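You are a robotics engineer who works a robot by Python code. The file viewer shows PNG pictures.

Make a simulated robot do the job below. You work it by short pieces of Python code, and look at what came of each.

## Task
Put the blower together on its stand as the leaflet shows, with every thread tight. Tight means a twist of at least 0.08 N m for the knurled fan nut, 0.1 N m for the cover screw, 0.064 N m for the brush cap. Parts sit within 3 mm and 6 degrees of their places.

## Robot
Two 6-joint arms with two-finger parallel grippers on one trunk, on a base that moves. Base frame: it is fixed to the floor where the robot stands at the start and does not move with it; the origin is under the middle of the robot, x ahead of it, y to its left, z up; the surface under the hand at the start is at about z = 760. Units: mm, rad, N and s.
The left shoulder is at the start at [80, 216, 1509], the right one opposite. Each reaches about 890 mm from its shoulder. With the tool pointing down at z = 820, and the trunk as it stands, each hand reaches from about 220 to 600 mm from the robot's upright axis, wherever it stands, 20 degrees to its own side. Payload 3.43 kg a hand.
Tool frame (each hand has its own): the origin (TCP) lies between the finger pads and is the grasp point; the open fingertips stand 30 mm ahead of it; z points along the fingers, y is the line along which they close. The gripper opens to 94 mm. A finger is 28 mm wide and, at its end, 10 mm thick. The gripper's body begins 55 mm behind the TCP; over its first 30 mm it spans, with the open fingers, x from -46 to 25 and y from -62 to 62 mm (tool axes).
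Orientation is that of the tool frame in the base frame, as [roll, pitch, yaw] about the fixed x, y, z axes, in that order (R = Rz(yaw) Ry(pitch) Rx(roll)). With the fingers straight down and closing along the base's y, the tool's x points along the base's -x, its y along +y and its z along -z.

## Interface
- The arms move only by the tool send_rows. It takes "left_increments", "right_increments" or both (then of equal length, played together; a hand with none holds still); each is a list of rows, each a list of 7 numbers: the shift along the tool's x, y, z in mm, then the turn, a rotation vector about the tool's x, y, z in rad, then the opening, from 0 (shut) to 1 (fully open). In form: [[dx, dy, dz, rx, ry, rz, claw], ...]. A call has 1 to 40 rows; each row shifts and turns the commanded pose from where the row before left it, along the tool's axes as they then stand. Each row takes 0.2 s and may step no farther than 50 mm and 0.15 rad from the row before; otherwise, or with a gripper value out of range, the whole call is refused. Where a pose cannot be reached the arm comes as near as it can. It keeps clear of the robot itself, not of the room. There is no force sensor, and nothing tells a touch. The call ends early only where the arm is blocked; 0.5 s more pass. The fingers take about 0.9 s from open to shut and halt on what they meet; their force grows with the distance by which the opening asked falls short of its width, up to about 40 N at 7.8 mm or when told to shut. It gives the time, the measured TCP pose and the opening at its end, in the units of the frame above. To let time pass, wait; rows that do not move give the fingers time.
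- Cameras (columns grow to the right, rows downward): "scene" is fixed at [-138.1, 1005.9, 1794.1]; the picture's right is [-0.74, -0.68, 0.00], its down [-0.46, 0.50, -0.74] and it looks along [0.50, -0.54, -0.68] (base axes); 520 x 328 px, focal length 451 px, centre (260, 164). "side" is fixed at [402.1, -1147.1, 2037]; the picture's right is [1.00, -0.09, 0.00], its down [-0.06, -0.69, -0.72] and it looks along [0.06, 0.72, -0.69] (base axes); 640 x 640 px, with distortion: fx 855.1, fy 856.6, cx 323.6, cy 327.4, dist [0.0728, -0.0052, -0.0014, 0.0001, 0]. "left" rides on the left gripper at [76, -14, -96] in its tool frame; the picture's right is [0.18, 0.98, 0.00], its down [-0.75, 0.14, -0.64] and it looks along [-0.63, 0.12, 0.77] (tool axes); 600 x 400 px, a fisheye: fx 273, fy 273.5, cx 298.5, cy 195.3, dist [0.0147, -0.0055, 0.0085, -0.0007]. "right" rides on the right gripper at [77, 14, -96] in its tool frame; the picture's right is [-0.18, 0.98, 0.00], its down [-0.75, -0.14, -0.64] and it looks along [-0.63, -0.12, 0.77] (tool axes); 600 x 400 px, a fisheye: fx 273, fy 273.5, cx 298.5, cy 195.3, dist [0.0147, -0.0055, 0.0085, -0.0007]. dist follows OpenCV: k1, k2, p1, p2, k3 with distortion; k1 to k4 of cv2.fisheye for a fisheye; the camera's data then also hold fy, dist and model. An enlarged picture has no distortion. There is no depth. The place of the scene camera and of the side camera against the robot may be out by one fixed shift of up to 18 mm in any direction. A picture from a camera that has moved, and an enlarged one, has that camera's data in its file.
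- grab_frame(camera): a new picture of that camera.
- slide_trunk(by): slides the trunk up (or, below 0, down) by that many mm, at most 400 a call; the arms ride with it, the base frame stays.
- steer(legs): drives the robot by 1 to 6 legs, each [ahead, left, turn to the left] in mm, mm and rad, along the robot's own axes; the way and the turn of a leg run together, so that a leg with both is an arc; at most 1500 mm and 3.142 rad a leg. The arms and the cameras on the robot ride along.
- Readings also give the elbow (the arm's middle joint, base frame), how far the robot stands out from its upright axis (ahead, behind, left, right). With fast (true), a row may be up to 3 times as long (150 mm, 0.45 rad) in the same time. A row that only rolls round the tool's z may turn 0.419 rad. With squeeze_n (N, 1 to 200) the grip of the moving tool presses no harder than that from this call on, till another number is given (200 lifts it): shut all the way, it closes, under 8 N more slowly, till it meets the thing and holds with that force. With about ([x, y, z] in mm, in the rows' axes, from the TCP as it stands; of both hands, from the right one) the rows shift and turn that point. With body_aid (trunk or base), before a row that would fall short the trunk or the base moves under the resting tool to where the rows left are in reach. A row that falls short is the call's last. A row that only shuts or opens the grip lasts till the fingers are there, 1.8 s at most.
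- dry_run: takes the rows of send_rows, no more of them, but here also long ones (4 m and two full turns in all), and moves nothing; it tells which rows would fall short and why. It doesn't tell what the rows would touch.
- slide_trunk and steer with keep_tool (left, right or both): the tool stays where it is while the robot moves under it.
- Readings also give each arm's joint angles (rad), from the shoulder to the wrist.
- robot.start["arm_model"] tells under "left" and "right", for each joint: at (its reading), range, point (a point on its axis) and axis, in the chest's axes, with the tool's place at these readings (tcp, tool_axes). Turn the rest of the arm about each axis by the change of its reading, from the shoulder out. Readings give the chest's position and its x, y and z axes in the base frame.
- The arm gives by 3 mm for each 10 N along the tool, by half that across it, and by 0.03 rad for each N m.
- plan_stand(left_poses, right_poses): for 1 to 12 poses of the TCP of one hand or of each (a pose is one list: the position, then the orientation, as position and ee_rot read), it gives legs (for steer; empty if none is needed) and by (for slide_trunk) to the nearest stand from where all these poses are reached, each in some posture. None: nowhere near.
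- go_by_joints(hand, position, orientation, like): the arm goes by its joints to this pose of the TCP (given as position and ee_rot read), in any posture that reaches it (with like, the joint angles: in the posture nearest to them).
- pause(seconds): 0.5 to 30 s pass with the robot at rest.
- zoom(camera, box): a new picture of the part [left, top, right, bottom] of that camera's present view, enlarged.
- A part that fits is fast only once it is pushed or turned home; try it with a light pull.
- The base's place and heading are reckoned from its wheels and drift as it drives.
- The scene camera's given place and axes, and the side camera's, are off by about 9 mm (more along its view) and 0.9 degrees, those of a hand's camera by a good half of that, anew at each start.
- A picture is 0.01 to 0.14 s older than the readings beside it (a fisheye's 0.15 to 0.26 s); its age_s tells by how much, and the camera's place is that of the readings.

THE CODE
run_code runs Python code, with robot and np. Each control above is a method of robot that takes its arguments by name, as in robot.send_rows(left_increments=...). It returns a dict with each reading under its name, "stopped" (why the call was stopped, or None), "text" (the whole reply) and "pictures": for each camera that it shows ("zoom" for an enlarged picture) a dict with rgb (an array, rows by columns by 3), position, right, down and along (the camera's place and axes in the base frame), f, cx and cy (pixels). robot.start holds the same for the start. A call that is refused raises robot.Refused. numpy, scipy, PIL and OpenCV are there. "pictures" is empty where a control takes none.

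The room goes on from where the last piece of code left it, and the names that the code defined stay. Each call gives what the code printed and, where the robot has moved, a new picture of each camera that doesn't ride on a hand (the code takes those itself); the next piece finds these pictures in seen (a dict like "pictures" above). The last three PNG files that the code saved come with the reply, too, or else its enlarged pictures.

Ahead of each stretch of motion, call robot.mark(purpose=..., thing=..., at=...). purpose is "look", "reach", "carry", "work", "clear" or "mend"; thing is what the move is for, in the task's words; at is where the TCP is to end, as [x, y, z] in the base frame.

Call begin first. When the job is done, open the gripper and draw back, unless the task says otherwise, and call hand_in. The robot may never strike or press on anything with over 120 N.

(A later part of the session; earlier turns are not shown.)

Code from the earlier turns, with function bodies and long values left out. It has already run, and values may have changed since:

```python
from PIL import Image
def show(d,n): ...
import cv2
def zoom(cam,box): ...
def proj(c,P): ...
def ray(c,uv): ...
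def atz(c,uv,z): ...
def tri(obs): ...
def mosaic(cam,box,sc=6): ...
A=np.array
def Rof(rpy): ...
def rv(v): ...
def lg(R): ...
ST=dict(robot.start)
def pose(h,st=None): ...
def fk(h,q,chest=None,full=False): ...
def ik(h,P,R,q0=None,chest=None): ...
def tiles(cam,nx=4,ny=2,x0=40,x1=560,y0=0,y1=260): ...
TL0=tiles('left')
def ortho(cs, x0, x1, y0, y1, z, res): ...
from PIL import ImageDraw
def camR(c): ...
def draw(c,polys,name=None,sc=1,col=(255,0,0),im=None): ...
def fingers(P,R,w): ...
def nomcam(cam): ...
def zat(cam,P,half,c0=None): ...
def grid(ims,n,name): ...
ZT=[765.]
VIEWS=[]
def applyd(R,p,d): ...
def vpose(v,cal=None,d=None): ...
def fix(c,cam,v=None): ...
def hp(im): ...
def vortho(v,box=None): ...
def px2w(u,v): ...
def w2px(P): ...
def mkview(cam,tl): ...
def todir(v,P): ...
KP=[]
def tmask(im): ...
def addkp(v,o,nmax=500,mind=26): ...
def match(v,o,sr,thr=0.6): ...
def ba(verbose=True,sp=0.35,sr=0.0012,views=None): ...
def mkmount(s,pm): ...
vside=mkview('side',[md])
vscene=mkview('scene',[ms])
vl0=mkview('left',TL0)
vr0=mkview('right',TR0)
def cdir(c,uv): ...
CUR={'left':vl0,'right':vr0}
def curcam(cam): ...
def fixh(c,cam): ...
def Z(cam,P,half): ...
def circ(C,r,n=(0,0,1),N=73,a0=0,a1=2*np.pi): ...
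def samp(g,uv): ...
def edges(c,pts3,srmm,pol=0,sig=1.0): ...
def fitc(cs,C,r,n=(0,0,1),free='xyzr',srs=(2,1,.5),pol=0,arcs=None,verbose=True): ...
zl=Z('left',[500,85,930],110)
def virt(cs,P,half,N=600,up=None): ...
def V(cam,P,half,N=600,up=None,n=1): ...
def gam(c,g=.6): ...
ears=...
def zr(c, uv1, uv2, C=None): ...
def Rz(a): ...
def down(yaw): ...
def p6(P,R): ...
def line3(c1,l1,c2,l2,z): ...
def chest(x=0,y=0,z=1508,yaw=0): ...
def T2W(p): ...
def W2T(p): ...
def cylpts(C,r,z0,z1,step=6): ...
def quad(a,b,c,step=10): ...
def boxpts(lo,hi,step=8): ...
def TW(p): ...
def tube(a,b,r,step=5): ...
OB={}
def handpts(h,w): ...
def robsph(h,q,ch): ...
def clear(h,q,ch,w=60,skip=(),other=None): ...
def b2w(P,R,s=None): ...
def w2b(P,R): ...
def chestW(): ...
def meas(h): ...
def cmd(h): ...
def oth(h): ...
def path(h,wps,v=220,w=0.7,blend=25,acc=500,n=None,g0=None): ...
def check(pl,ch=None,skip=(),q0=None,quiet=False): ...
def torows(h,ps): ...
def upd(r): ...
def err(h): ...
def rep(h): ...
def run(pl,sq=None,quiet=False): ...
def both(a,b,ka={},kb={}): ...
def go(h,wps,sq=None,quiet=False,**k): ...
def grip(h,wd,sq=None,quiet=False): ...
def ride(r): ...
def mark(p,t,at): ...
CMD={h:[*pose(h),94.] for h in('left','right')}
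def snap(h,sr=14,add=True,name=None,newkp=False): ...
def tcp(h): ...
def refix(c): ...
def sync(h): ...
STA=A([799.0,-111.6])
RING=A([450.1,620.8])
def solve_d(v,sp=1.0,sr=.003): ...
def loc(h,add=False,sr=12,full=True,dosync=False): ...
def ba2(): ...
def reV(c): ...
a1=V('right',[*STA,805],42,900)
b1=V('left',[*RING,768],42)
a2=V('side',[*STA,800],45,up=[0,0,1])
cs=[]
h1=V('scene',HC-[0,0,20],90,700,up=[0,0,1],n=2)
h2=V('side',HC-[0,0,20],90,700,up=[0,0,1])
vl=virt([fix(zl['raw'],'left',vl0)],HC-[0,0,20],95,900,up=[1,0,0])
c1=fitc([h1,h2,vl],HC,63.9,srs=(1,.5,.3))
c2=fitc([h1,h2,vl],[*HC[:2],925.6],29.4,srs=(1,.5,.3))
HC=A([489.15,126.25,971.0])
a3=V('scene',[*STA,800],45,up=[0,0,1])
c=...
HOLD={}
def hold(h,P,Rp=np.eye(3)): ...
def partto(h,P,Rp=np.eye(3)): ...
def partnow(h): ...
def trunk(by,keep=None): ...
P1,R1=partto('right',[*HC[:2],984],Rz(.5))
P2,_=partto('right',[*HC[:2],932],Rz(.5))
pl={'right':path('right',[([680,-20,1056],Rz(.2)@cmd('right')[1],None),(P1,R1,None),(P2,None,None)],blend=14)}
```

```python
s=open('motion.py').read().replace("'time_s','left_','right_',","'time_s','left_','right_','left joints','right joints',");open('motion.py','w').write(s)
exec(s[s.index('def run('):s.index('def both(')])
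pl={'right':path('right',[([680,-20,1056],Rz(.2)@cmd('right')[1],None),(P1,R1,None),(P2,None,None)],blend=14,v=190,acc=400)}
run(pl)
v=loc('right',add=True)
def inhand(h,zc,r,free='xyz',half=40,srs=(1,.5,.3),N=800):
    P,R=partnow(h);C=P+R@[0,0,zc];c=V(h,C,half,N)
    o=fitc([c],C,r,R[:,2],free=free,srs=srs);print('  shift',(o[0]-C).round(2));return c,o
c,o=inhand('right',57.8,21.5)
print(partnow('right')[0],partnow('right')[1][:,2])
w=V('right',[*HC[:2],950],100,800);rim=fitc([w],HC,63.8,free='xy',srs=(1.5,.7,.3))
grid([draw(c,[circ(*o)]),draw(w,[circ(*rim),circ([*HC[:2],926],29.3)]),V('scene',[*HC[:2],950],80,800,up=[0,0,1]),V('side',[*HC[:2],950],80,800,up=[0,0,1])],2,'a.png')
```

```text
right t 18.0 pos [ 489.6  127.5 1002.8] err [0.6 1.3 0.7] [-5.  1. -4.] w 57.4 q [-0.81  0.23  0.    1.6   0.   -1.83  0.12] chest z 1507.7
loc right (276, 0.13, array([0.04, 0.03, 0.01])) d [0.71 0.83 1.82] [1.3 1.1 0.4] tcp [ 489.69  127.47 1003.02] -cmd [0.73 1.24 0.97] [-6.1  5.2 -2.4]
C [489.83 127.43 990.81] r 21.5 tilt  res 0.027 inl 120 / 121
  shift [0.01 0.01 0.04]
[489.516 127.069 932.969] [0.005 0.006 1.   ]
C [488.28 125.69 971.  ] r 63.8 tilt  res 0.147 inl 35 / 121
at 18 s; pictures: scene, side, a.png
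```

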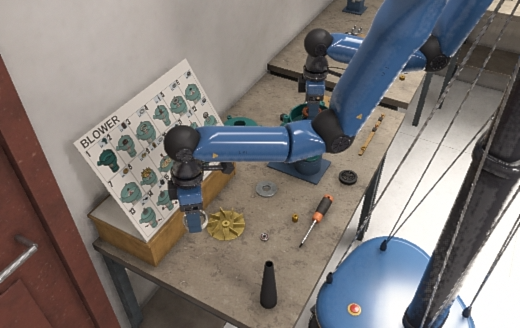

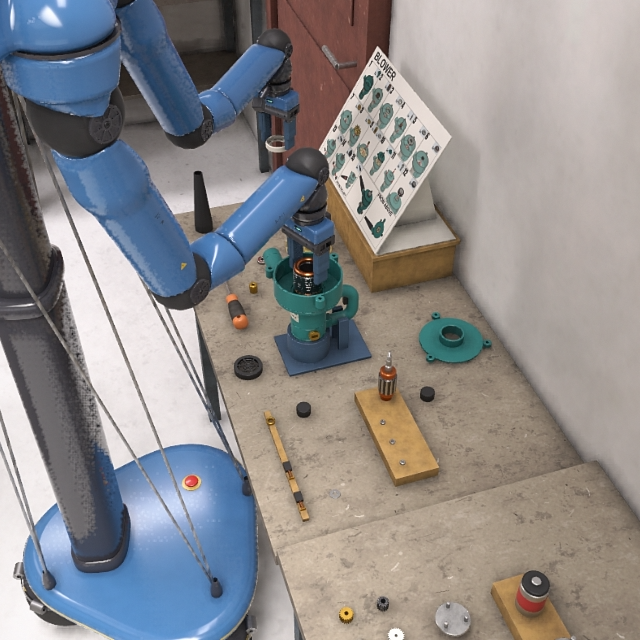

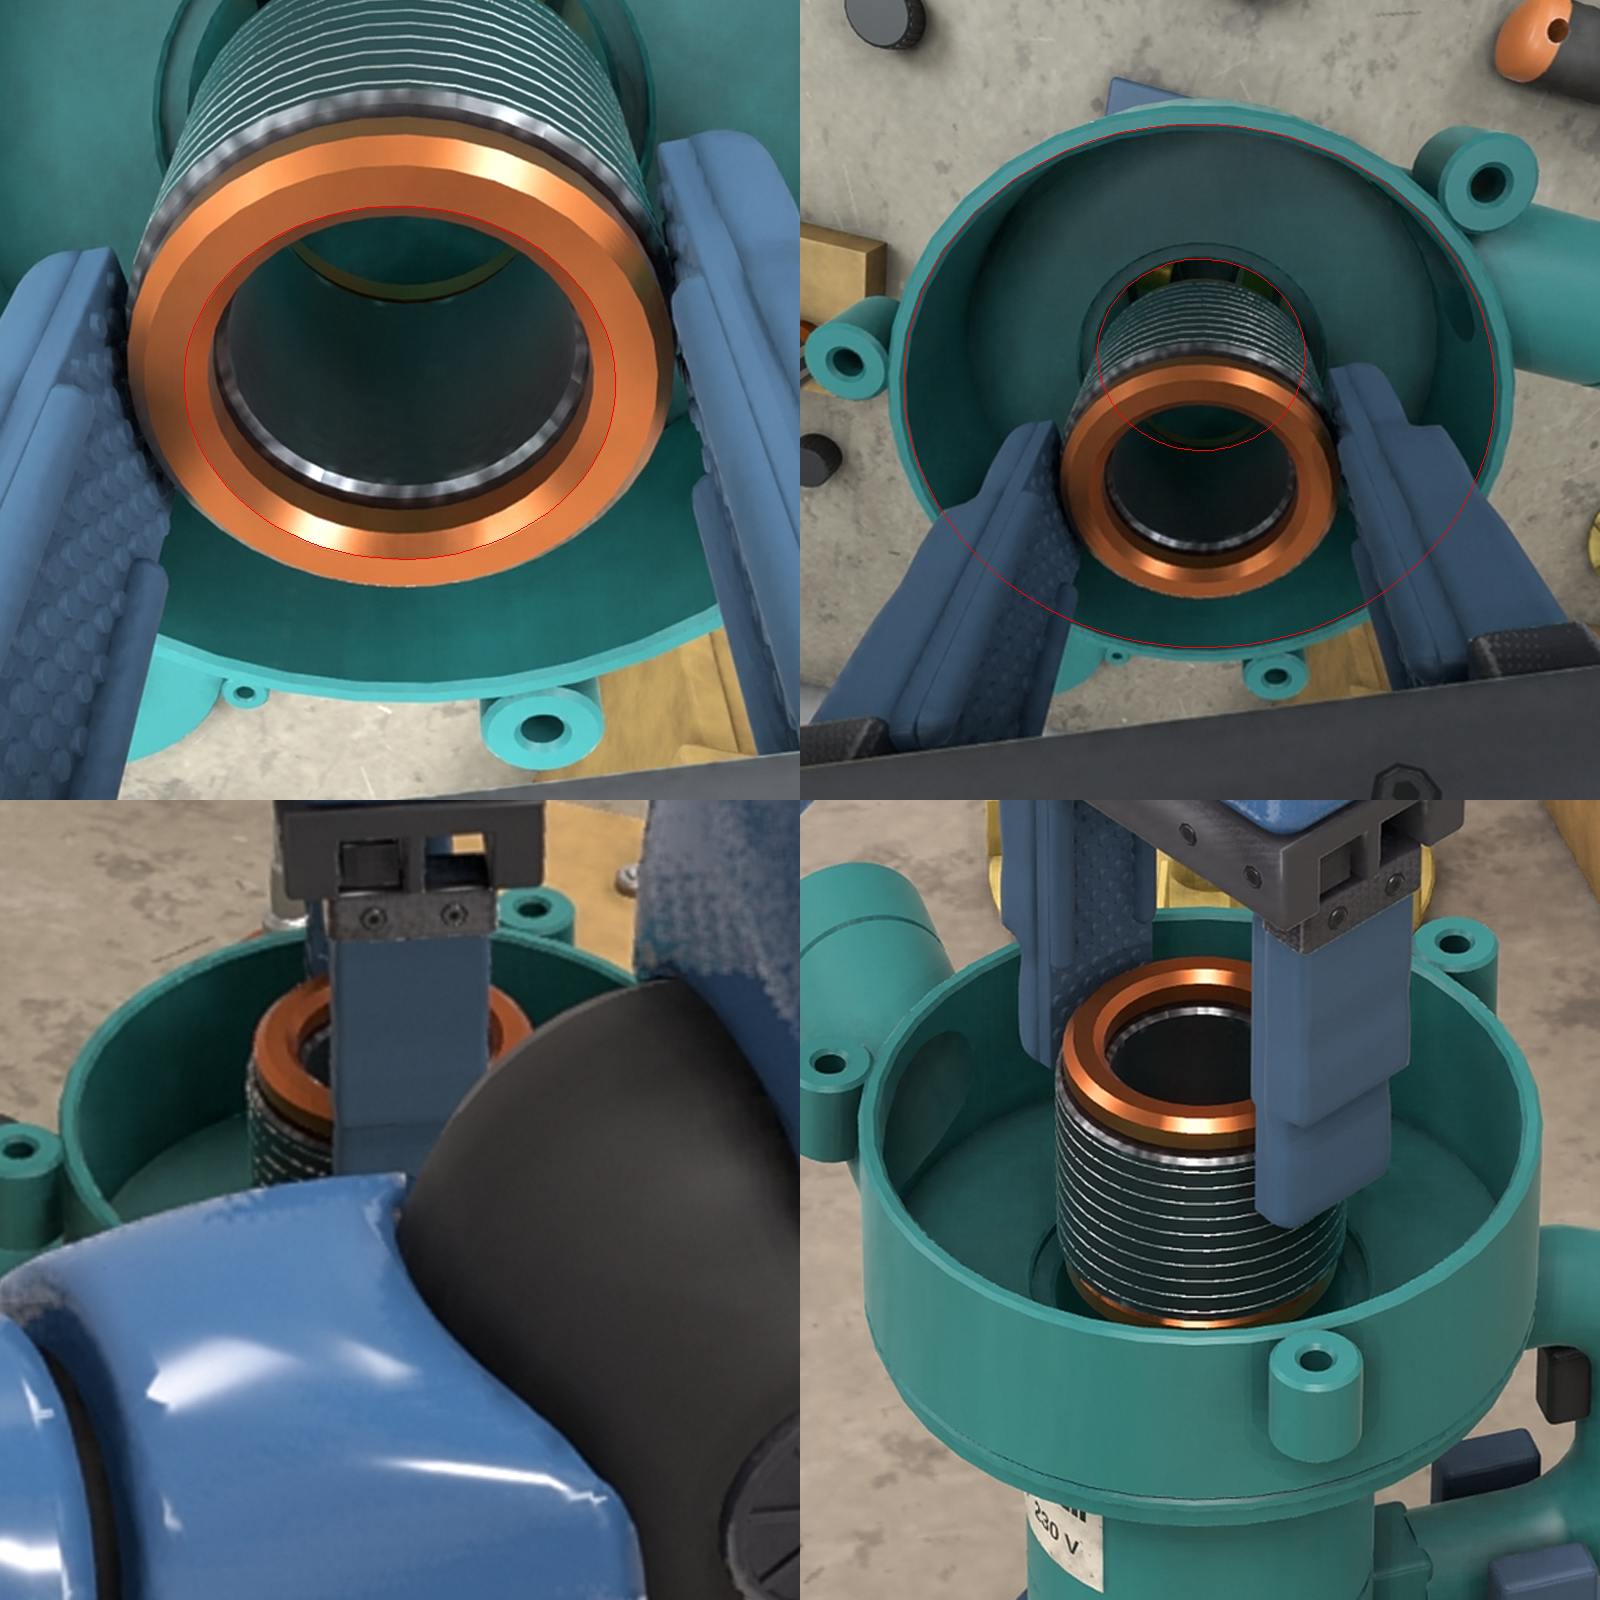

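```python
LUG=[];ims=[]
for e in ears:
    P=e[0].copy();P[2]=971.5;cs=[V(cam,P,13,400) for cam in('right','side')]
    o=fitc(cs,P,3.7,srs=(1,.5,.25));LUG.append(o[0]);ims+=[draw(c,[circ(*o)]) for c in cs]
grid(ims,4,'a.png');print(np.mean(LUG,0),[np.linalg.norm((l-np.mean(LUG,0))[:2]) for l in LUG])
w=V('right',[*HC[:2],926],45,800);o=fitc([w],[*HC[:2],926],29.3,free='xy',srs=(1,.5,.3));draw(gam(w),[circ(*o)],'b.png')
```

```text
C [543.54 178.99 971.71] r 3.44 tilt  res 0.105 inl 103 / 242
C [507.12  52.52 970.83] r 3.17 tilt  res 0.019 inl 242 / 242
C [415.81 147.32 972.15] r 3.59 tilt  res 0.051 inl 120 / 242
[488.821 126.279 971.565] [np.float64(75.97479283763425), np.float64(75.99160721803568), np.float64(75.98370874675173)]
C [488.74 125.55 926.  ] r 29.3 tilt  res 0.1 inl 53 / 121
at 18 s; pictures: a.png, b.png
```

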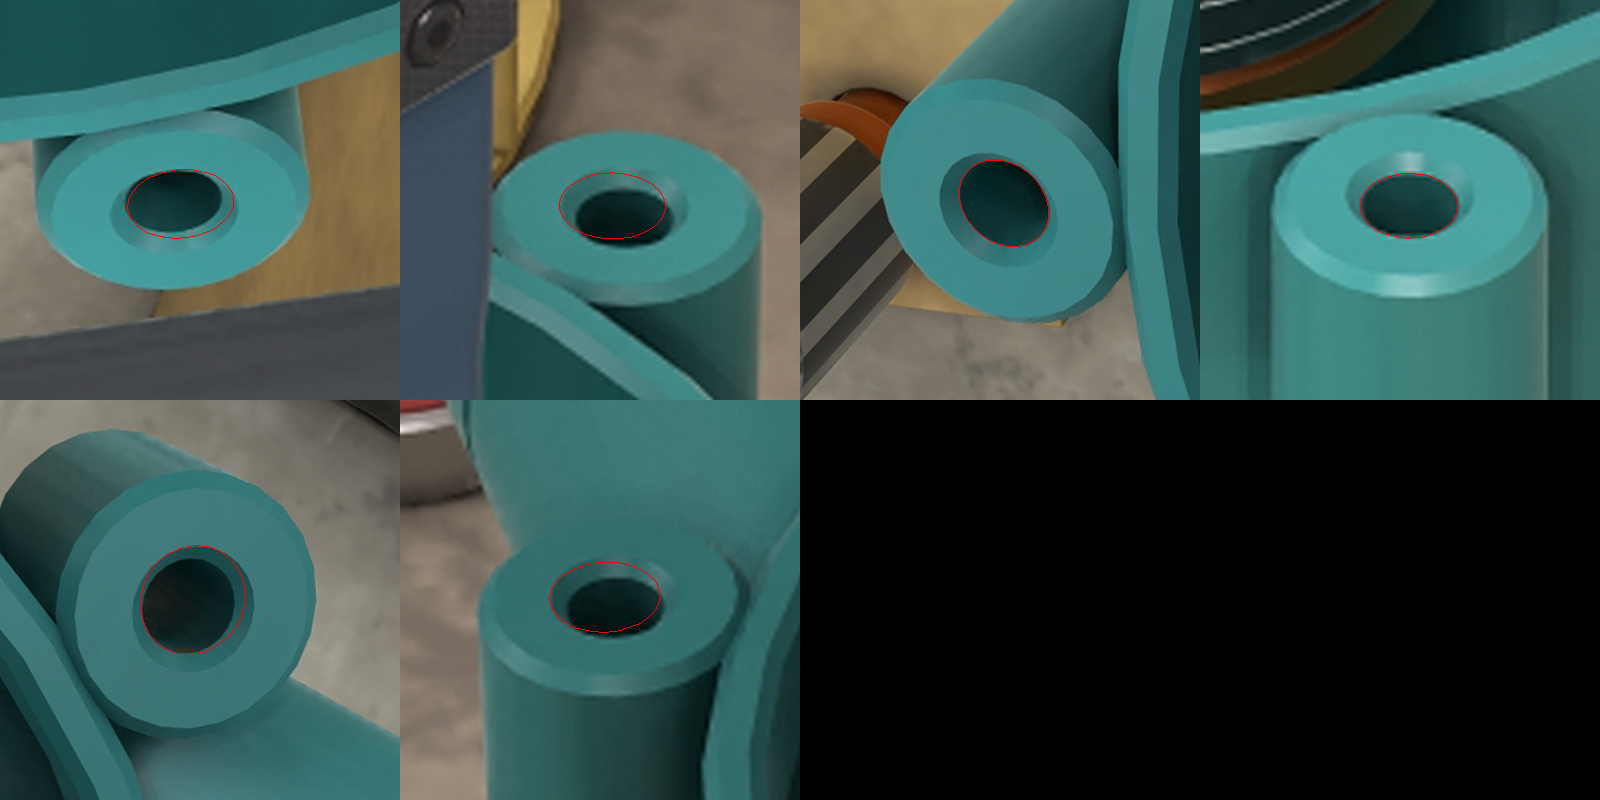

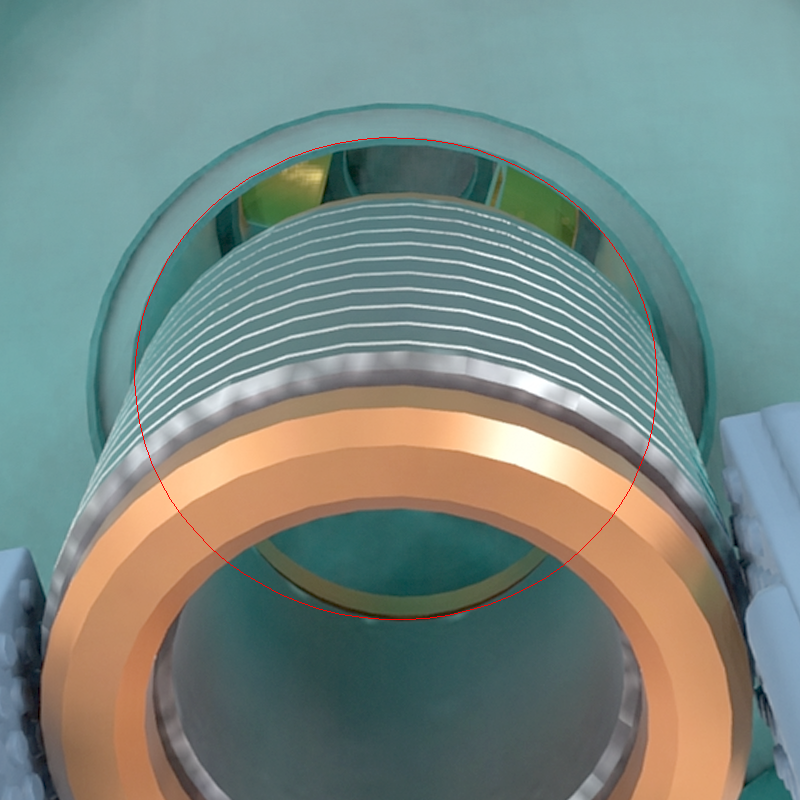

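```python
LUG=[]
for P in([543.7,178.6,970.83],[507.12,52.52,970.83],[416.1,147.2,970.83]):
    cs=[V(cam,P,13,400) for cam in('right','side')]
    o=fitc(cs,P,3.17,free='xy',srs=(.7,.4,.25),pol=1);o=fitc(cs,o[0],3.17,srs=(.25,.2),pol=1);LUG.append(o[0])
LUG=A(LUG);c=LUG.mean(0);print(c,[np.linalg.norm((l-c)[:2]) for l in LUG],[np.degrees(np.arctan2(*(l-c)[1::-1])) for l in LUG])
```

```text
C [544.32 178.92 970.83] r 3.17 tilt  res 0.041 inl 242 / 242
C [544.39 178.99 970.75] r 3.16 tilt  res 0.038 inl 240 / 242
C [507.11  52.5  970.83] r 3.17 tilt  res 0.023 inl 242 / 242
C [507.1   52.49 970.85] r 3.17 tilt  res 0.026 inl 242 / 242
C [416.24 147.9  970.83] r 3.17 tilt  res 0.036 inl 236 / 242
C [416.23 147.88 970.88] r 3.18 tilt  res 0.02 inl 225 / 242
[489.24  126.453 970.823] [np.float64(76.16395431150981), np.float64(76.08439039750466), np.float64(76.0863042897218)] [np.float64(43.609694033041606), np.float64(-76.42324146967276), np.float64(163.64512241683275)]
at 18 s; pictures: 210_zoom.png, 211_zoom.png, 212_zoom.png
```

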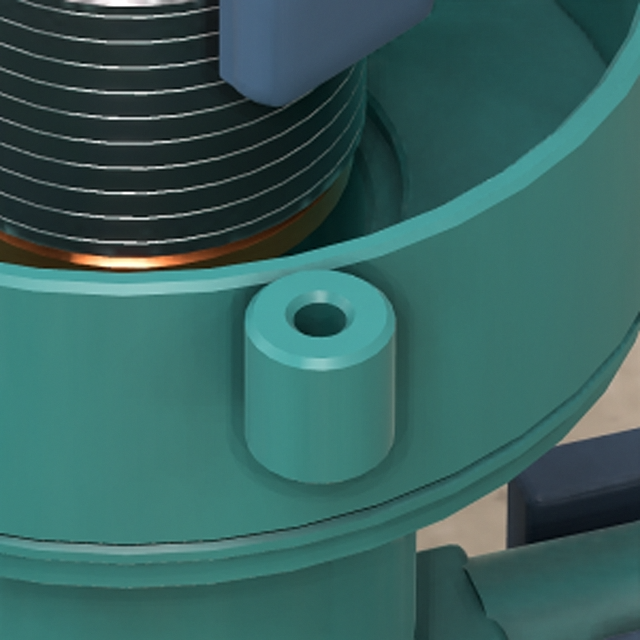

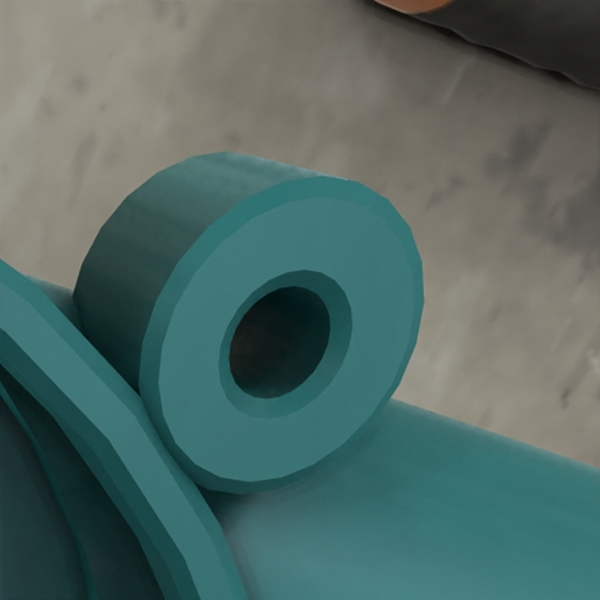

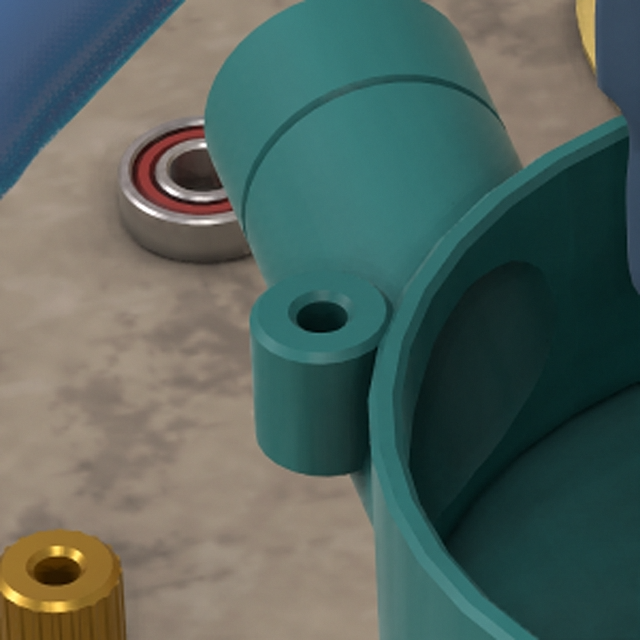

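```python
HC=A([489.24,126.45,971.8]);TH=np.radians(13.61);Rt=Rz(TH)
def AX(z): return A([HC[0],HC[1],z])
sync('right')
P,R=partto('right',AX(929),Rz(.5));P2,_=partto('right',AX(912),Rz(.5))
go('right',[(P,R,None),(P2,None,None)],v=30,blend=1)
e=err('right')[0]
if e[2]<2.5:
    P2,_=partto('right',AX(892),Rz(.5));go('right',[(P2,None,None)],v=40)
loc('right');c,o=inhand('right',57.8,21.5);print(partnow('right')[0],partnow('right')[1][:,2])
grid([draw(c,[circ(*o)]),V('side',AX(950),80,800,up=[0,0,1])],2,'a.png')
```

```text
right t 19.3 pos [489.3 125.  981.8] err [ 0.3 -1.4 -0.3] [-1. -0. -2.] w 57.4 q [-0.81  0.22  0.    1.55  0.   -1.76  0.12] chest z 1507.7
right t 20.3 pos [489.6 125.4 962.8] err [ 0.5 -1.   0.7] [ 1. -2. -4.] w 57.4 q [-0.81  0.21  0.    1.5   0.   -1.7   0.12] chest z 1507.7
loc right (128, 0.49, array([0.03, 0.04, 0.02])) d [-0.44 -1.65  1.17] [ 0.8 -1.7 -2. ] tcp [489.09 125.55 963.07] -cmd [ 0.04 -0.87  1.01] [ 0.7 -2.3 -2.5]
C [489.34 125.6  950.8 ] r 21.5 tilt  res 0.023 inl 118 / 121
  shift [ 0.03  0.02 -0.01]
[489.433 125.625 893.009] [-0.002 -0.001  1.   ]
at 20 s; pictures: scene, side, a.png
```

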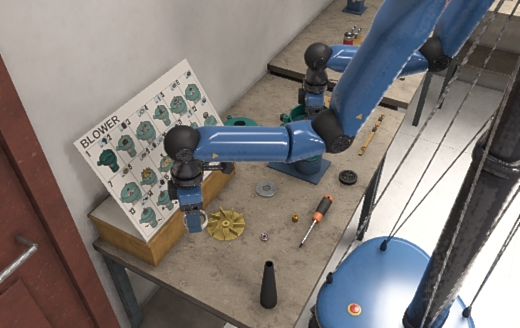

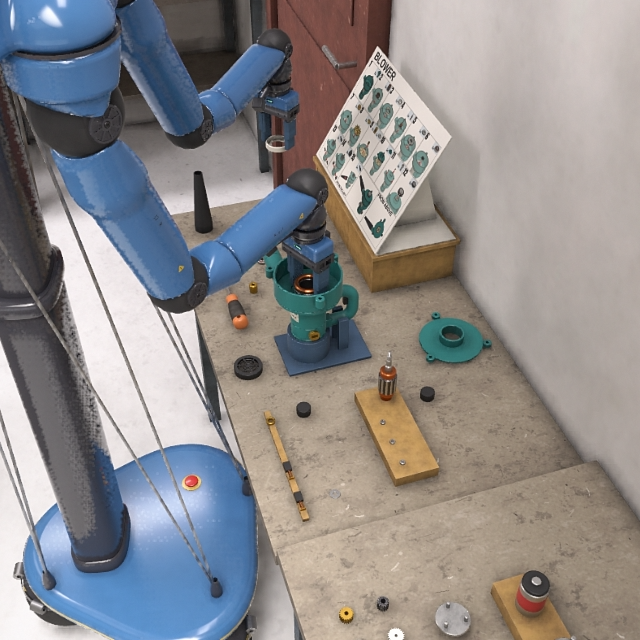

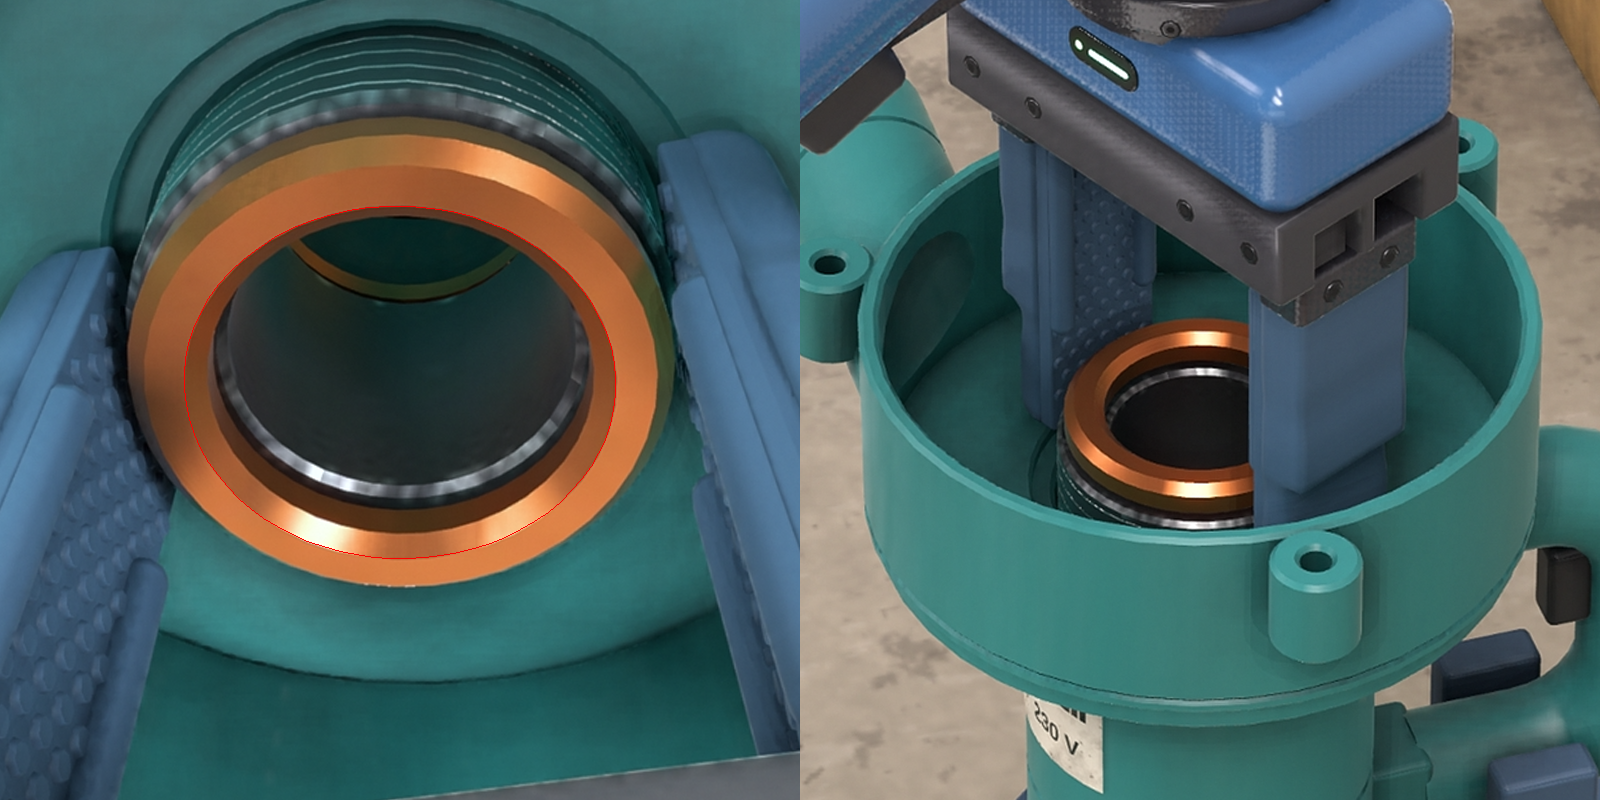

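```python
print([t['position'] for t in CUR['right']['tiles']],[t['age_s'] for t in CUR['right']['tiles']])
v=loc('right');print([t['position'] for t in v['tiles']])
def lugs(cam,idx=(0,1,2),L=None,r=3.17):
    L=LUG if L is None else L;o=[]
    for i in idx:
        c=V(cam,L[i],13,400);f=fitc([c],L[i],r,free='xy',srs=(1,.5,.25),pol=1,verbose=False);o.append((f[0]-L[i])[:2])
    print('lugs',cam,A(o).round(2).tolist());return A(o)
lugs('side');lugs('right',(1,2));print(partnow('right')[0])
grid([v['tiles'][0]],1,'a.png')
```

```text
[array([ 419.4,   88.4, 1057.9]), array([ 419.4,   88.4, 1057.9]), array([ 419.4,   88.4, 1057.9]), array([ 419.4,   88.4, 1057.9])] [0.228, 0.228, 0.228, 0.228]
loc right (126, 0.47, array([0.03, 0.04, 0.02])) d [-0.43 -1.69  1.19] [ 0.9 -1.7 -2. ] tcp [489.09 125.51 963.09] -cmd [ 0.04 -0.91  1.03] [ 0.8 -2.3 -2.5]
[array([ 419.4,   88.4, 1057.9]), array([ 419.4,   88.4, 1057.9]), array([ 419.4,   88.4, 1057.9]), array([ 419.4,   88.4, 1057.9])]
lugs side [[-0.1, -0.17], [0.06, 0.02], [0.19, -0.16]]
lugs right [[-0.18, -0.43], [-0.22, -0.44]]
[489.438 125.597 893.031]
at 20 s; pictures: a.png
```

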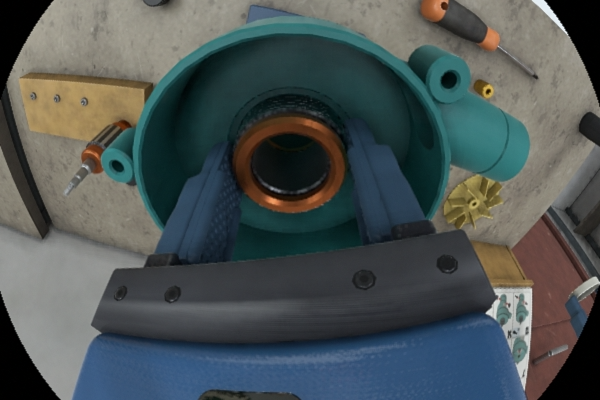

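```python
def cmpz(raw,z):
    # warp z into raw's pixels, find the residual shift in raw pixels
    h,w=raw['rgb'].shape[:2];H,W=z['rgb'].shape[:2]
    c=proj(raw,z['position']+100*ray(z,(W/2,H/2)))[0];c2=proj(raw,z['position']+100*ray(z,(W*.8,H/2)))[0];r=int(min(40,np.linalg.norm(c2-c)))
    u0,v0=int(c[0]),int(c[1]);r=min(r,u0,v0,w-u0-1,h-v0-1)
    uv=A([proj(z,raw['position']+100*ray(raw,(u,v)))[0] for v in range(v0-r,v0+r) for u in range(u0-r,u0+r)]).reshape(2*r,2*r,2)
    sc=z['f']/raw['f'];g=cv2.GaussianBlur(z['rgb'].astype(np.float32).mean(2),(0,0),sc*.6)
    a=samp(g,uv);b=raw['rgb'][v0-r:v0+r,u0-r:u0+r].astype(np.float32).mean(2)
    M=np.eye(2,3,dtype=np.float32);cc,M=cv2.findTransformECC(a,b,M,cv2.MOTION_TRANSLATION,(3,100,1e-6),None,3)
    return c.round(0),round(sc,1),M[:,2].round(2),round(cc,3)
raw=v['tiles'][0]
for b in([40,60,140,160],[250,110,350,210],[400,30,500,130],[420,150,520,250],[70,0,230,160],[370,0,530,160],[150,50,450,350]):
    z=zoom('right',b);print(b,cmpz(raw,z),z['f'],z['cx'],z['cy'])
raw=robot.grab_frame(camera='scene')['pictures']['scene']
for b in([180,200,266,254],[150,170,320,280]): print(cmpz(raw,zoom('scene',b)))
```

```text
[40, 60, 140, 160] (array([77., 99.]), 2.5, array([-0.32, -0.15], dtype=float32), 0.957) 681.7 1047.3 623.2
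[250, 110, 350, 210] (array([300., 158.]), 5.7, array([-0.46, -0.46], dtype=float32), 0.962) 1567.6 290.7 512.5
[400, 30, 500, 130] (array([461.,  70.]), 3.3, array([-0.37, -0.44], dtype=float32), 0.97) 903.2 -358.5 807.2
[420, 150, 520, 250] (array([478., 201.]), 3.8, array([-0.26, -0.27], dtype=float32), 0.934) 1033.8 -491.7 276.2
[70, 0, 230, 160] (array([122.,  54.]), 1.9, array([-0.41, -0.08], dtype=float32), 0.963) 519.2 733.5 647.2
[370, 0, 530, 160] (array([478.,  54.]), 1.9, array([-0.34, -0.35], dtype=float32), 0.977) 509.5 -137.5 644.1
[150, 50, 450, 350] (array([301., 203.]), 1.6, array([-0.33, -0.31], dtype=float32), 0.987) 433.8 296.1 288.1
(array([223., 227.]), 6.0, array([-0.36, -0.64], dtype=float32), 0.899)
(array([235., 225.]), 3.0, array([-0.33, -0.34], dtype=float32), 0.938)
at 20 s; pictures: 237_zoom.png, 239_zoom.png, 240_zoom.png
```

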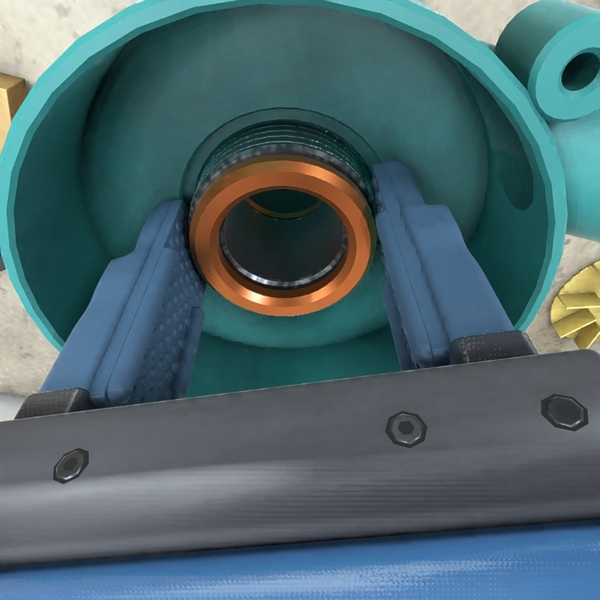

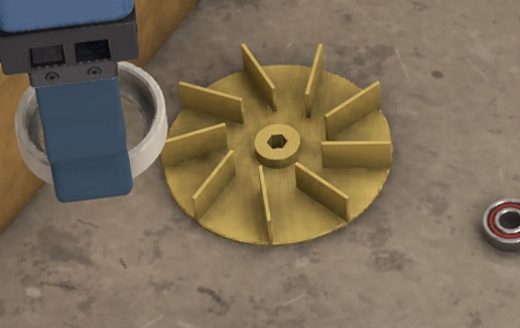

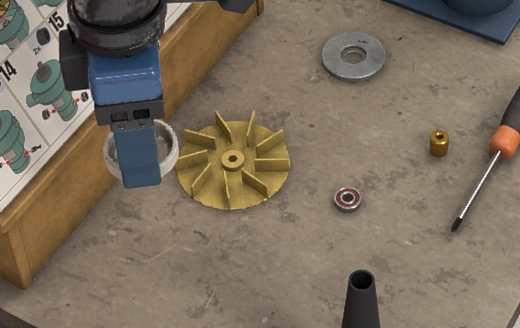

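```python
s=open('calib.py').read()
s=s.replace("o['raw']=c;o['cam']=cam","o['raw']=c;o['cam']=cam;o['cx']=c['cx']-.5;o['cy']=c['cy']-.5")
open('calib.py','w').write(s);exec(s)
VIEWS.append(CUR['right'])
# fresh, wider fixed-camera mosaics add table points where the arms hid them
vside2=mkview('side',[mosaic('side',[160,180,540,540],sc=5)]);vside2['name']='2';VIEWS.append(vside2)
KP.clear()
for v in VIEWS: v['obs']={}
O={id(v):vortho(v) for v in VIEWS}
for v in (vside,vscene,vl0,vside2,vr0): print('kp',addkp(v,O[id(v)],700),end=' ')
for v in VIEWS: match(v,O[id(v)],8,0.62)
s=ba2()
```

```text
kp 550 kp 253 kp 268 kp 130 kp 116 scene [-17.02  15.11  10.72] [-6.5 -4.1  1.9] sd [1.17 0.46 1.02] [0.1 0.7 0.7]
side [11.23  5.23  0.02] [ 6.3 -2.8 -9.9] sd [1.29 0.46 1.21] [0.1 0.7 0.7]
left [-3.27 -3.51 -6.33] [ 1.7  3.1 -6.6] sd [0.32 0.3  0.43] [1.1 1.1 1.1]
right [4.18 0.88 6.45] [ 1.  -2.2  8.1] sd [0.3  0.29 0.44] [0.8 0.9 0.9]
stands [array([ 1.72, -0.33, -1.4 ])]
zt 758.96 0.46
side  678 0.04 [0. 0. 0.] [0. 0. 0.]
scene  675 0.05 [0. 0. 0.] [0. 0. 0.]
left  693 0.07 [ 0.22 -0.58  0.23] [-0.9  0.5 -0.5]
right  413 0.08 [-0.33  0.82 -1.21] [-0.4  1.1  0.1]
left 3.5 187 0.06 [ 0.36 -0.42 -0.54] [-0.  -0.5  1.3]
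right 3.5 358 0.05 [-0.3   0.16 -1.62] [0.9 0.1 0.9]
left 8.7 89 0.06 [0.04 0.57 1.14] [-0.3 -0.4 -1.3]
right 8.7 178 0.06 [ 0.82 -0.47  0.08] [-1.4  1.5 -1.1]
left 10.3 64 0.07 [ 0.06  0.46 -0.29] [0.5 0.9 1.1]
right 10.3 115 0.08 [-0.87 -0.19  0.65] [ 0.6 -0.1 -0. ]
left 11.5 67 0.06 [-0.75  0.   -0.86] [0.8 0.4 0.2]
right 11.5 111 0.07 [0.39 0.21 0.36] [-1.9 -1.1  0.9]
right 18.0 514 0.12 [0.63 0.74 1.4 ] [2.4 0.9 0.5]
right 20.3 374 0.16 [-0.31 -1.33  0.71] [ 0.3 -0.7 -2. ]
side 2 716 0.04 [0. 0. 0.] [0. 0. 0.]
at 20 s; pictures: 250_zoom.png, 251_zoom.png, 252_zoom.png
```

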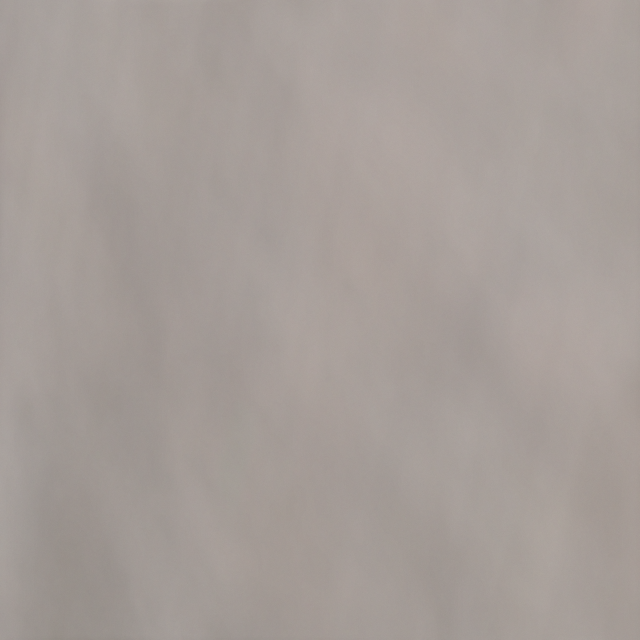

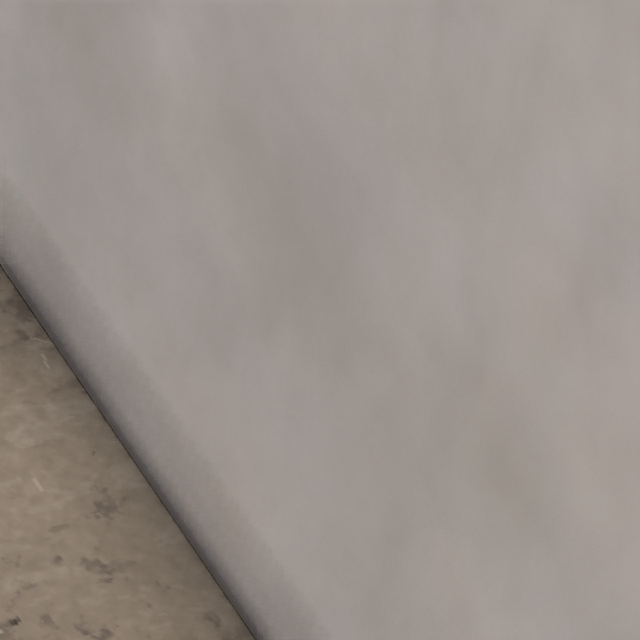

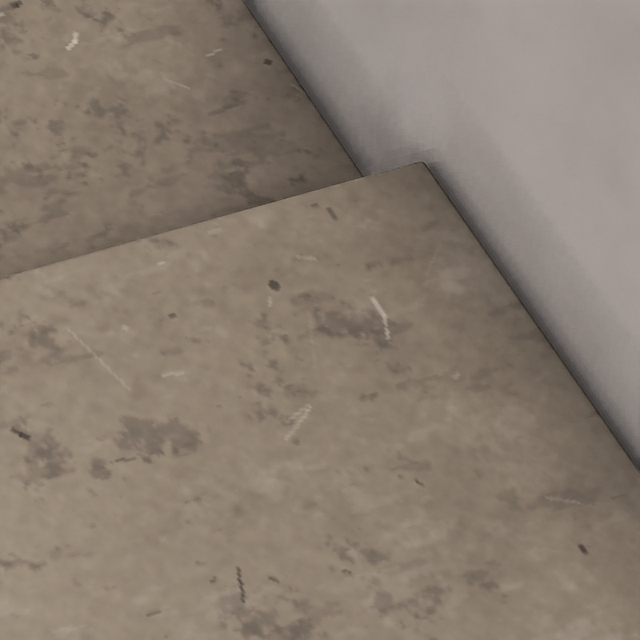

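```python
L=[]
for i in range(3):
    cs=[V(cam,LUG[i],13,400) for cam in(('right','side') if i else('side','scene'))]
    o=fitc(cs,LUG[i],3.17,free='xy',srs=(.7,.4,.25),pol=1);o=fitc(cs,o[0],3.17,free='xyz',srs=(.25,.2),pol=1);L.append(o[0])
L=A(L);print(L.mean(0),np.linalg.norm((L-L.mean(0))[:,:2],axis=1))
c,o=inhand('right',57.8,21.5);print(o[0])
mark('work','stator',cmd('right')[0])
P,R=cmd('right')
run({'right':[(P,R,55),(P,R,57),(P,R,59),(P,R,63),(P,R,66),(P,R,66),(P,R,66)]})
loc('right');a=V('right',AX(920),50,800);b=V('side',AX(950),80,800,up=[0,0,1]);grid([gam(a,.8),b],2,'a.png')
```

```text
C [544.23 178.67 970.75] r 3.17 tilt  res 0.062 inl 158 / 242
C [544.23 178.66 970.82] r 3.17 tilt  res 0.055 inl 171 / 242
C [506.88  52.52 970.85] r 3.17 tilt  res 0.042 inl 222 / 242
C [507.02  52.49 970.71] r 3.17 tilt  res 0.031 inl 242 / 242
C [416.29 147.63 970.88] r 3.17 tilt  res 0.031 inl 242 / 242
C [416.29 147.57 970.96] r 3.17 tilt  res 0.03 inl 242 / 242
[489.181 126.24  970.829] [76.013 75.878 75.943]
C [489.52 125.94 950.5 ] r 21.5 tilt  res 0.023 inl 115 / 121
  shift [-0.07 -0.02  0.15]
[489.516 125.936 950.496]
right t 22.6 pos [489.9 125.6 963. ] err [ 0.7 -0.9  0.9] [ 1. -1. -4.] w 65.6 q [-0.81  0.22  0.    1.49  0.   -1.7   0.12] chest z 1507.7
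loc right (250, 0.2, array([0.03, 0.03, 0.02])) d [-0.15 -1.08  0.24] [ 0.6  0.  -2. ] tcp [489.77 126.22 962.4 ] -cmd [ 0.55 -0.25  0.35] [ 1.   0.2 -2.4]
at 23 s; pictures: scene, side, a.png
```

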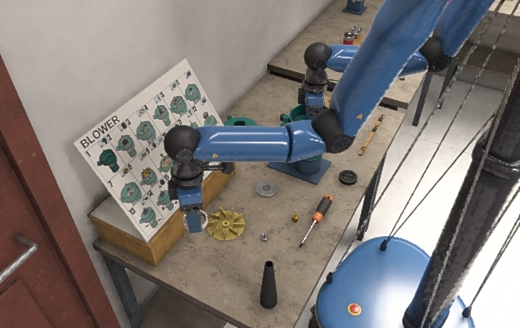

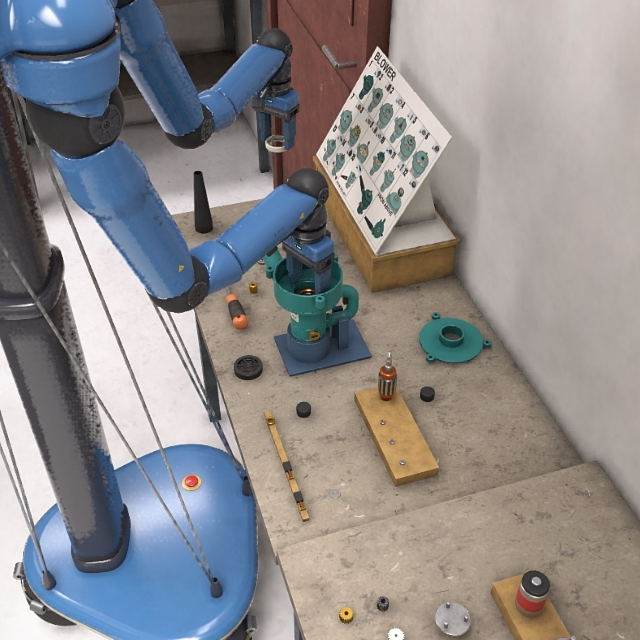

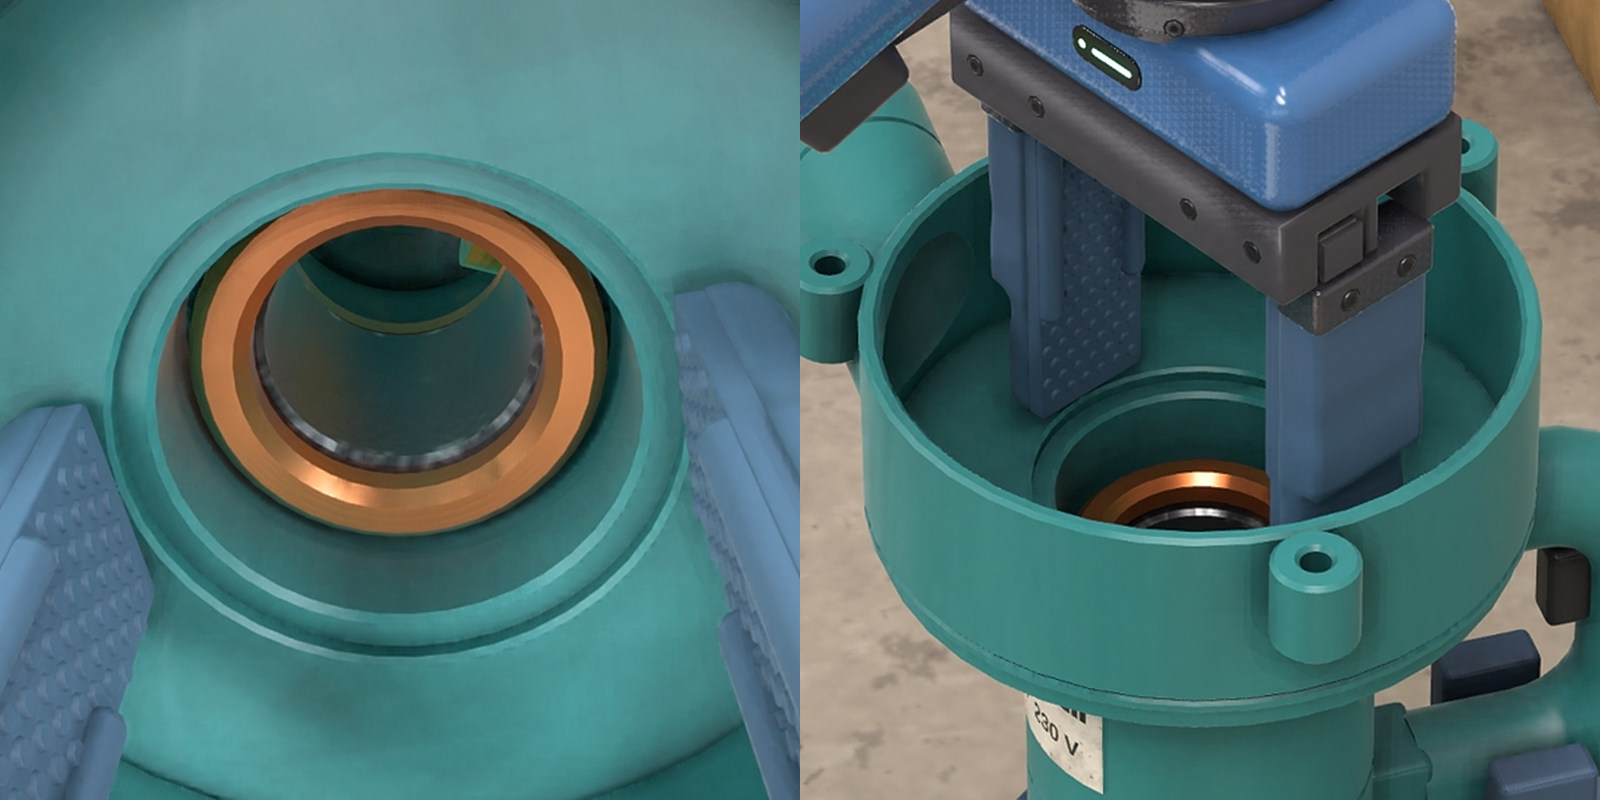

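```python
LUG=L.copy();HC=A([489.2,126.25,971.8])
print(zr(a,(232,362),(561,362)))
o=fitc([a],AX(911),21.5,free='xyz',srs=(1.5,.7,.3));o2=fitc([a],o[0],25.5,free='xyz',srs=(.5,.3))
o3=fitc([a],AX(925.9),29.3,free='zr',srs=(.5,.3));o4=fitc([a],AX(929.5),34.5,free='zr',srs=(.5,.3))
vl=virt([fix(zl['raw'],'left',vl0)]+[fix(t,'left',vl0) for t in TL0],AX(860),40,800,up=[1,0,0])
grid([draw(gam(a,.8),[circ(*o),circ(*o2),circ(*o3),circ(*o4)]),draw(gam(vl,.5),[circ(AX(z),29.3,a0=0,a1=6.3) for z in(845,850,855,860)])],2,'a.png')
```

```text
(np.float64(933.4), np.float64(21.79))
C [489.45 126.12 912.35] r 21.5 tilt  res 0.032 inl 117 / 121
C [489.35 126.06 912.59] r 25.5 tilt  res 0.026 inl 112 / 121
C [489.2  126.25 925.68] r 29.32 tilt  res 0.061 inl 120 / 121
C [489.2  126.25 929.69] r 34.67 tilt  res 0.068 inl 113 / 121
at 23 s; pictures: a.png
```

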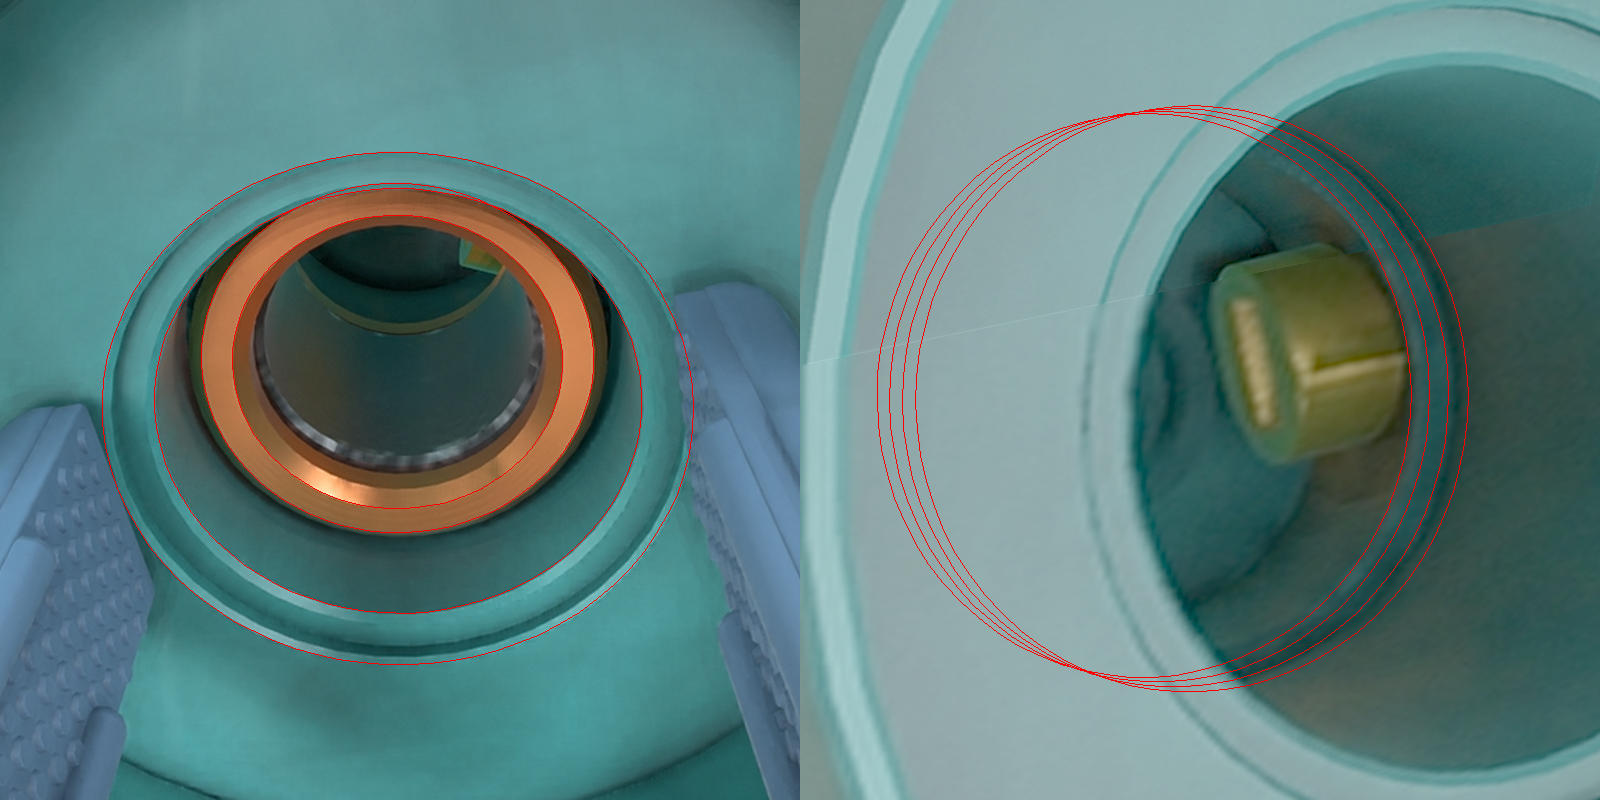

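```python
ARM=A([630.8,-34.8])
a=V('side',[*ARM,880],40,900,up=[0,0,1]);b=V('side',[*ARM,810],40,900,up=[0,0,1])
def ruler(c,C,z0,z1,step=5,off=0):
    im=Image.fromarray(c['rgb']);d=ImageDraw.Draw(im)
    for z in np.arange(z0,z1+.1,step):
        u,v=proj(c,[C[0],C[1],z])[0];d.line([u-4,v,u+4,v],fill=(255,0,0));d.text((u+230,v-5),str(z),fill=(255,0,0));d.line([u+150,v,u+225,v],fill=(255,0,0))
    return im
grid([ruler(a,ARM,850,910),ruler(b,ARM,775,850)],2,'a.png')
```

```text
at 23 s; pictures: a.png
```

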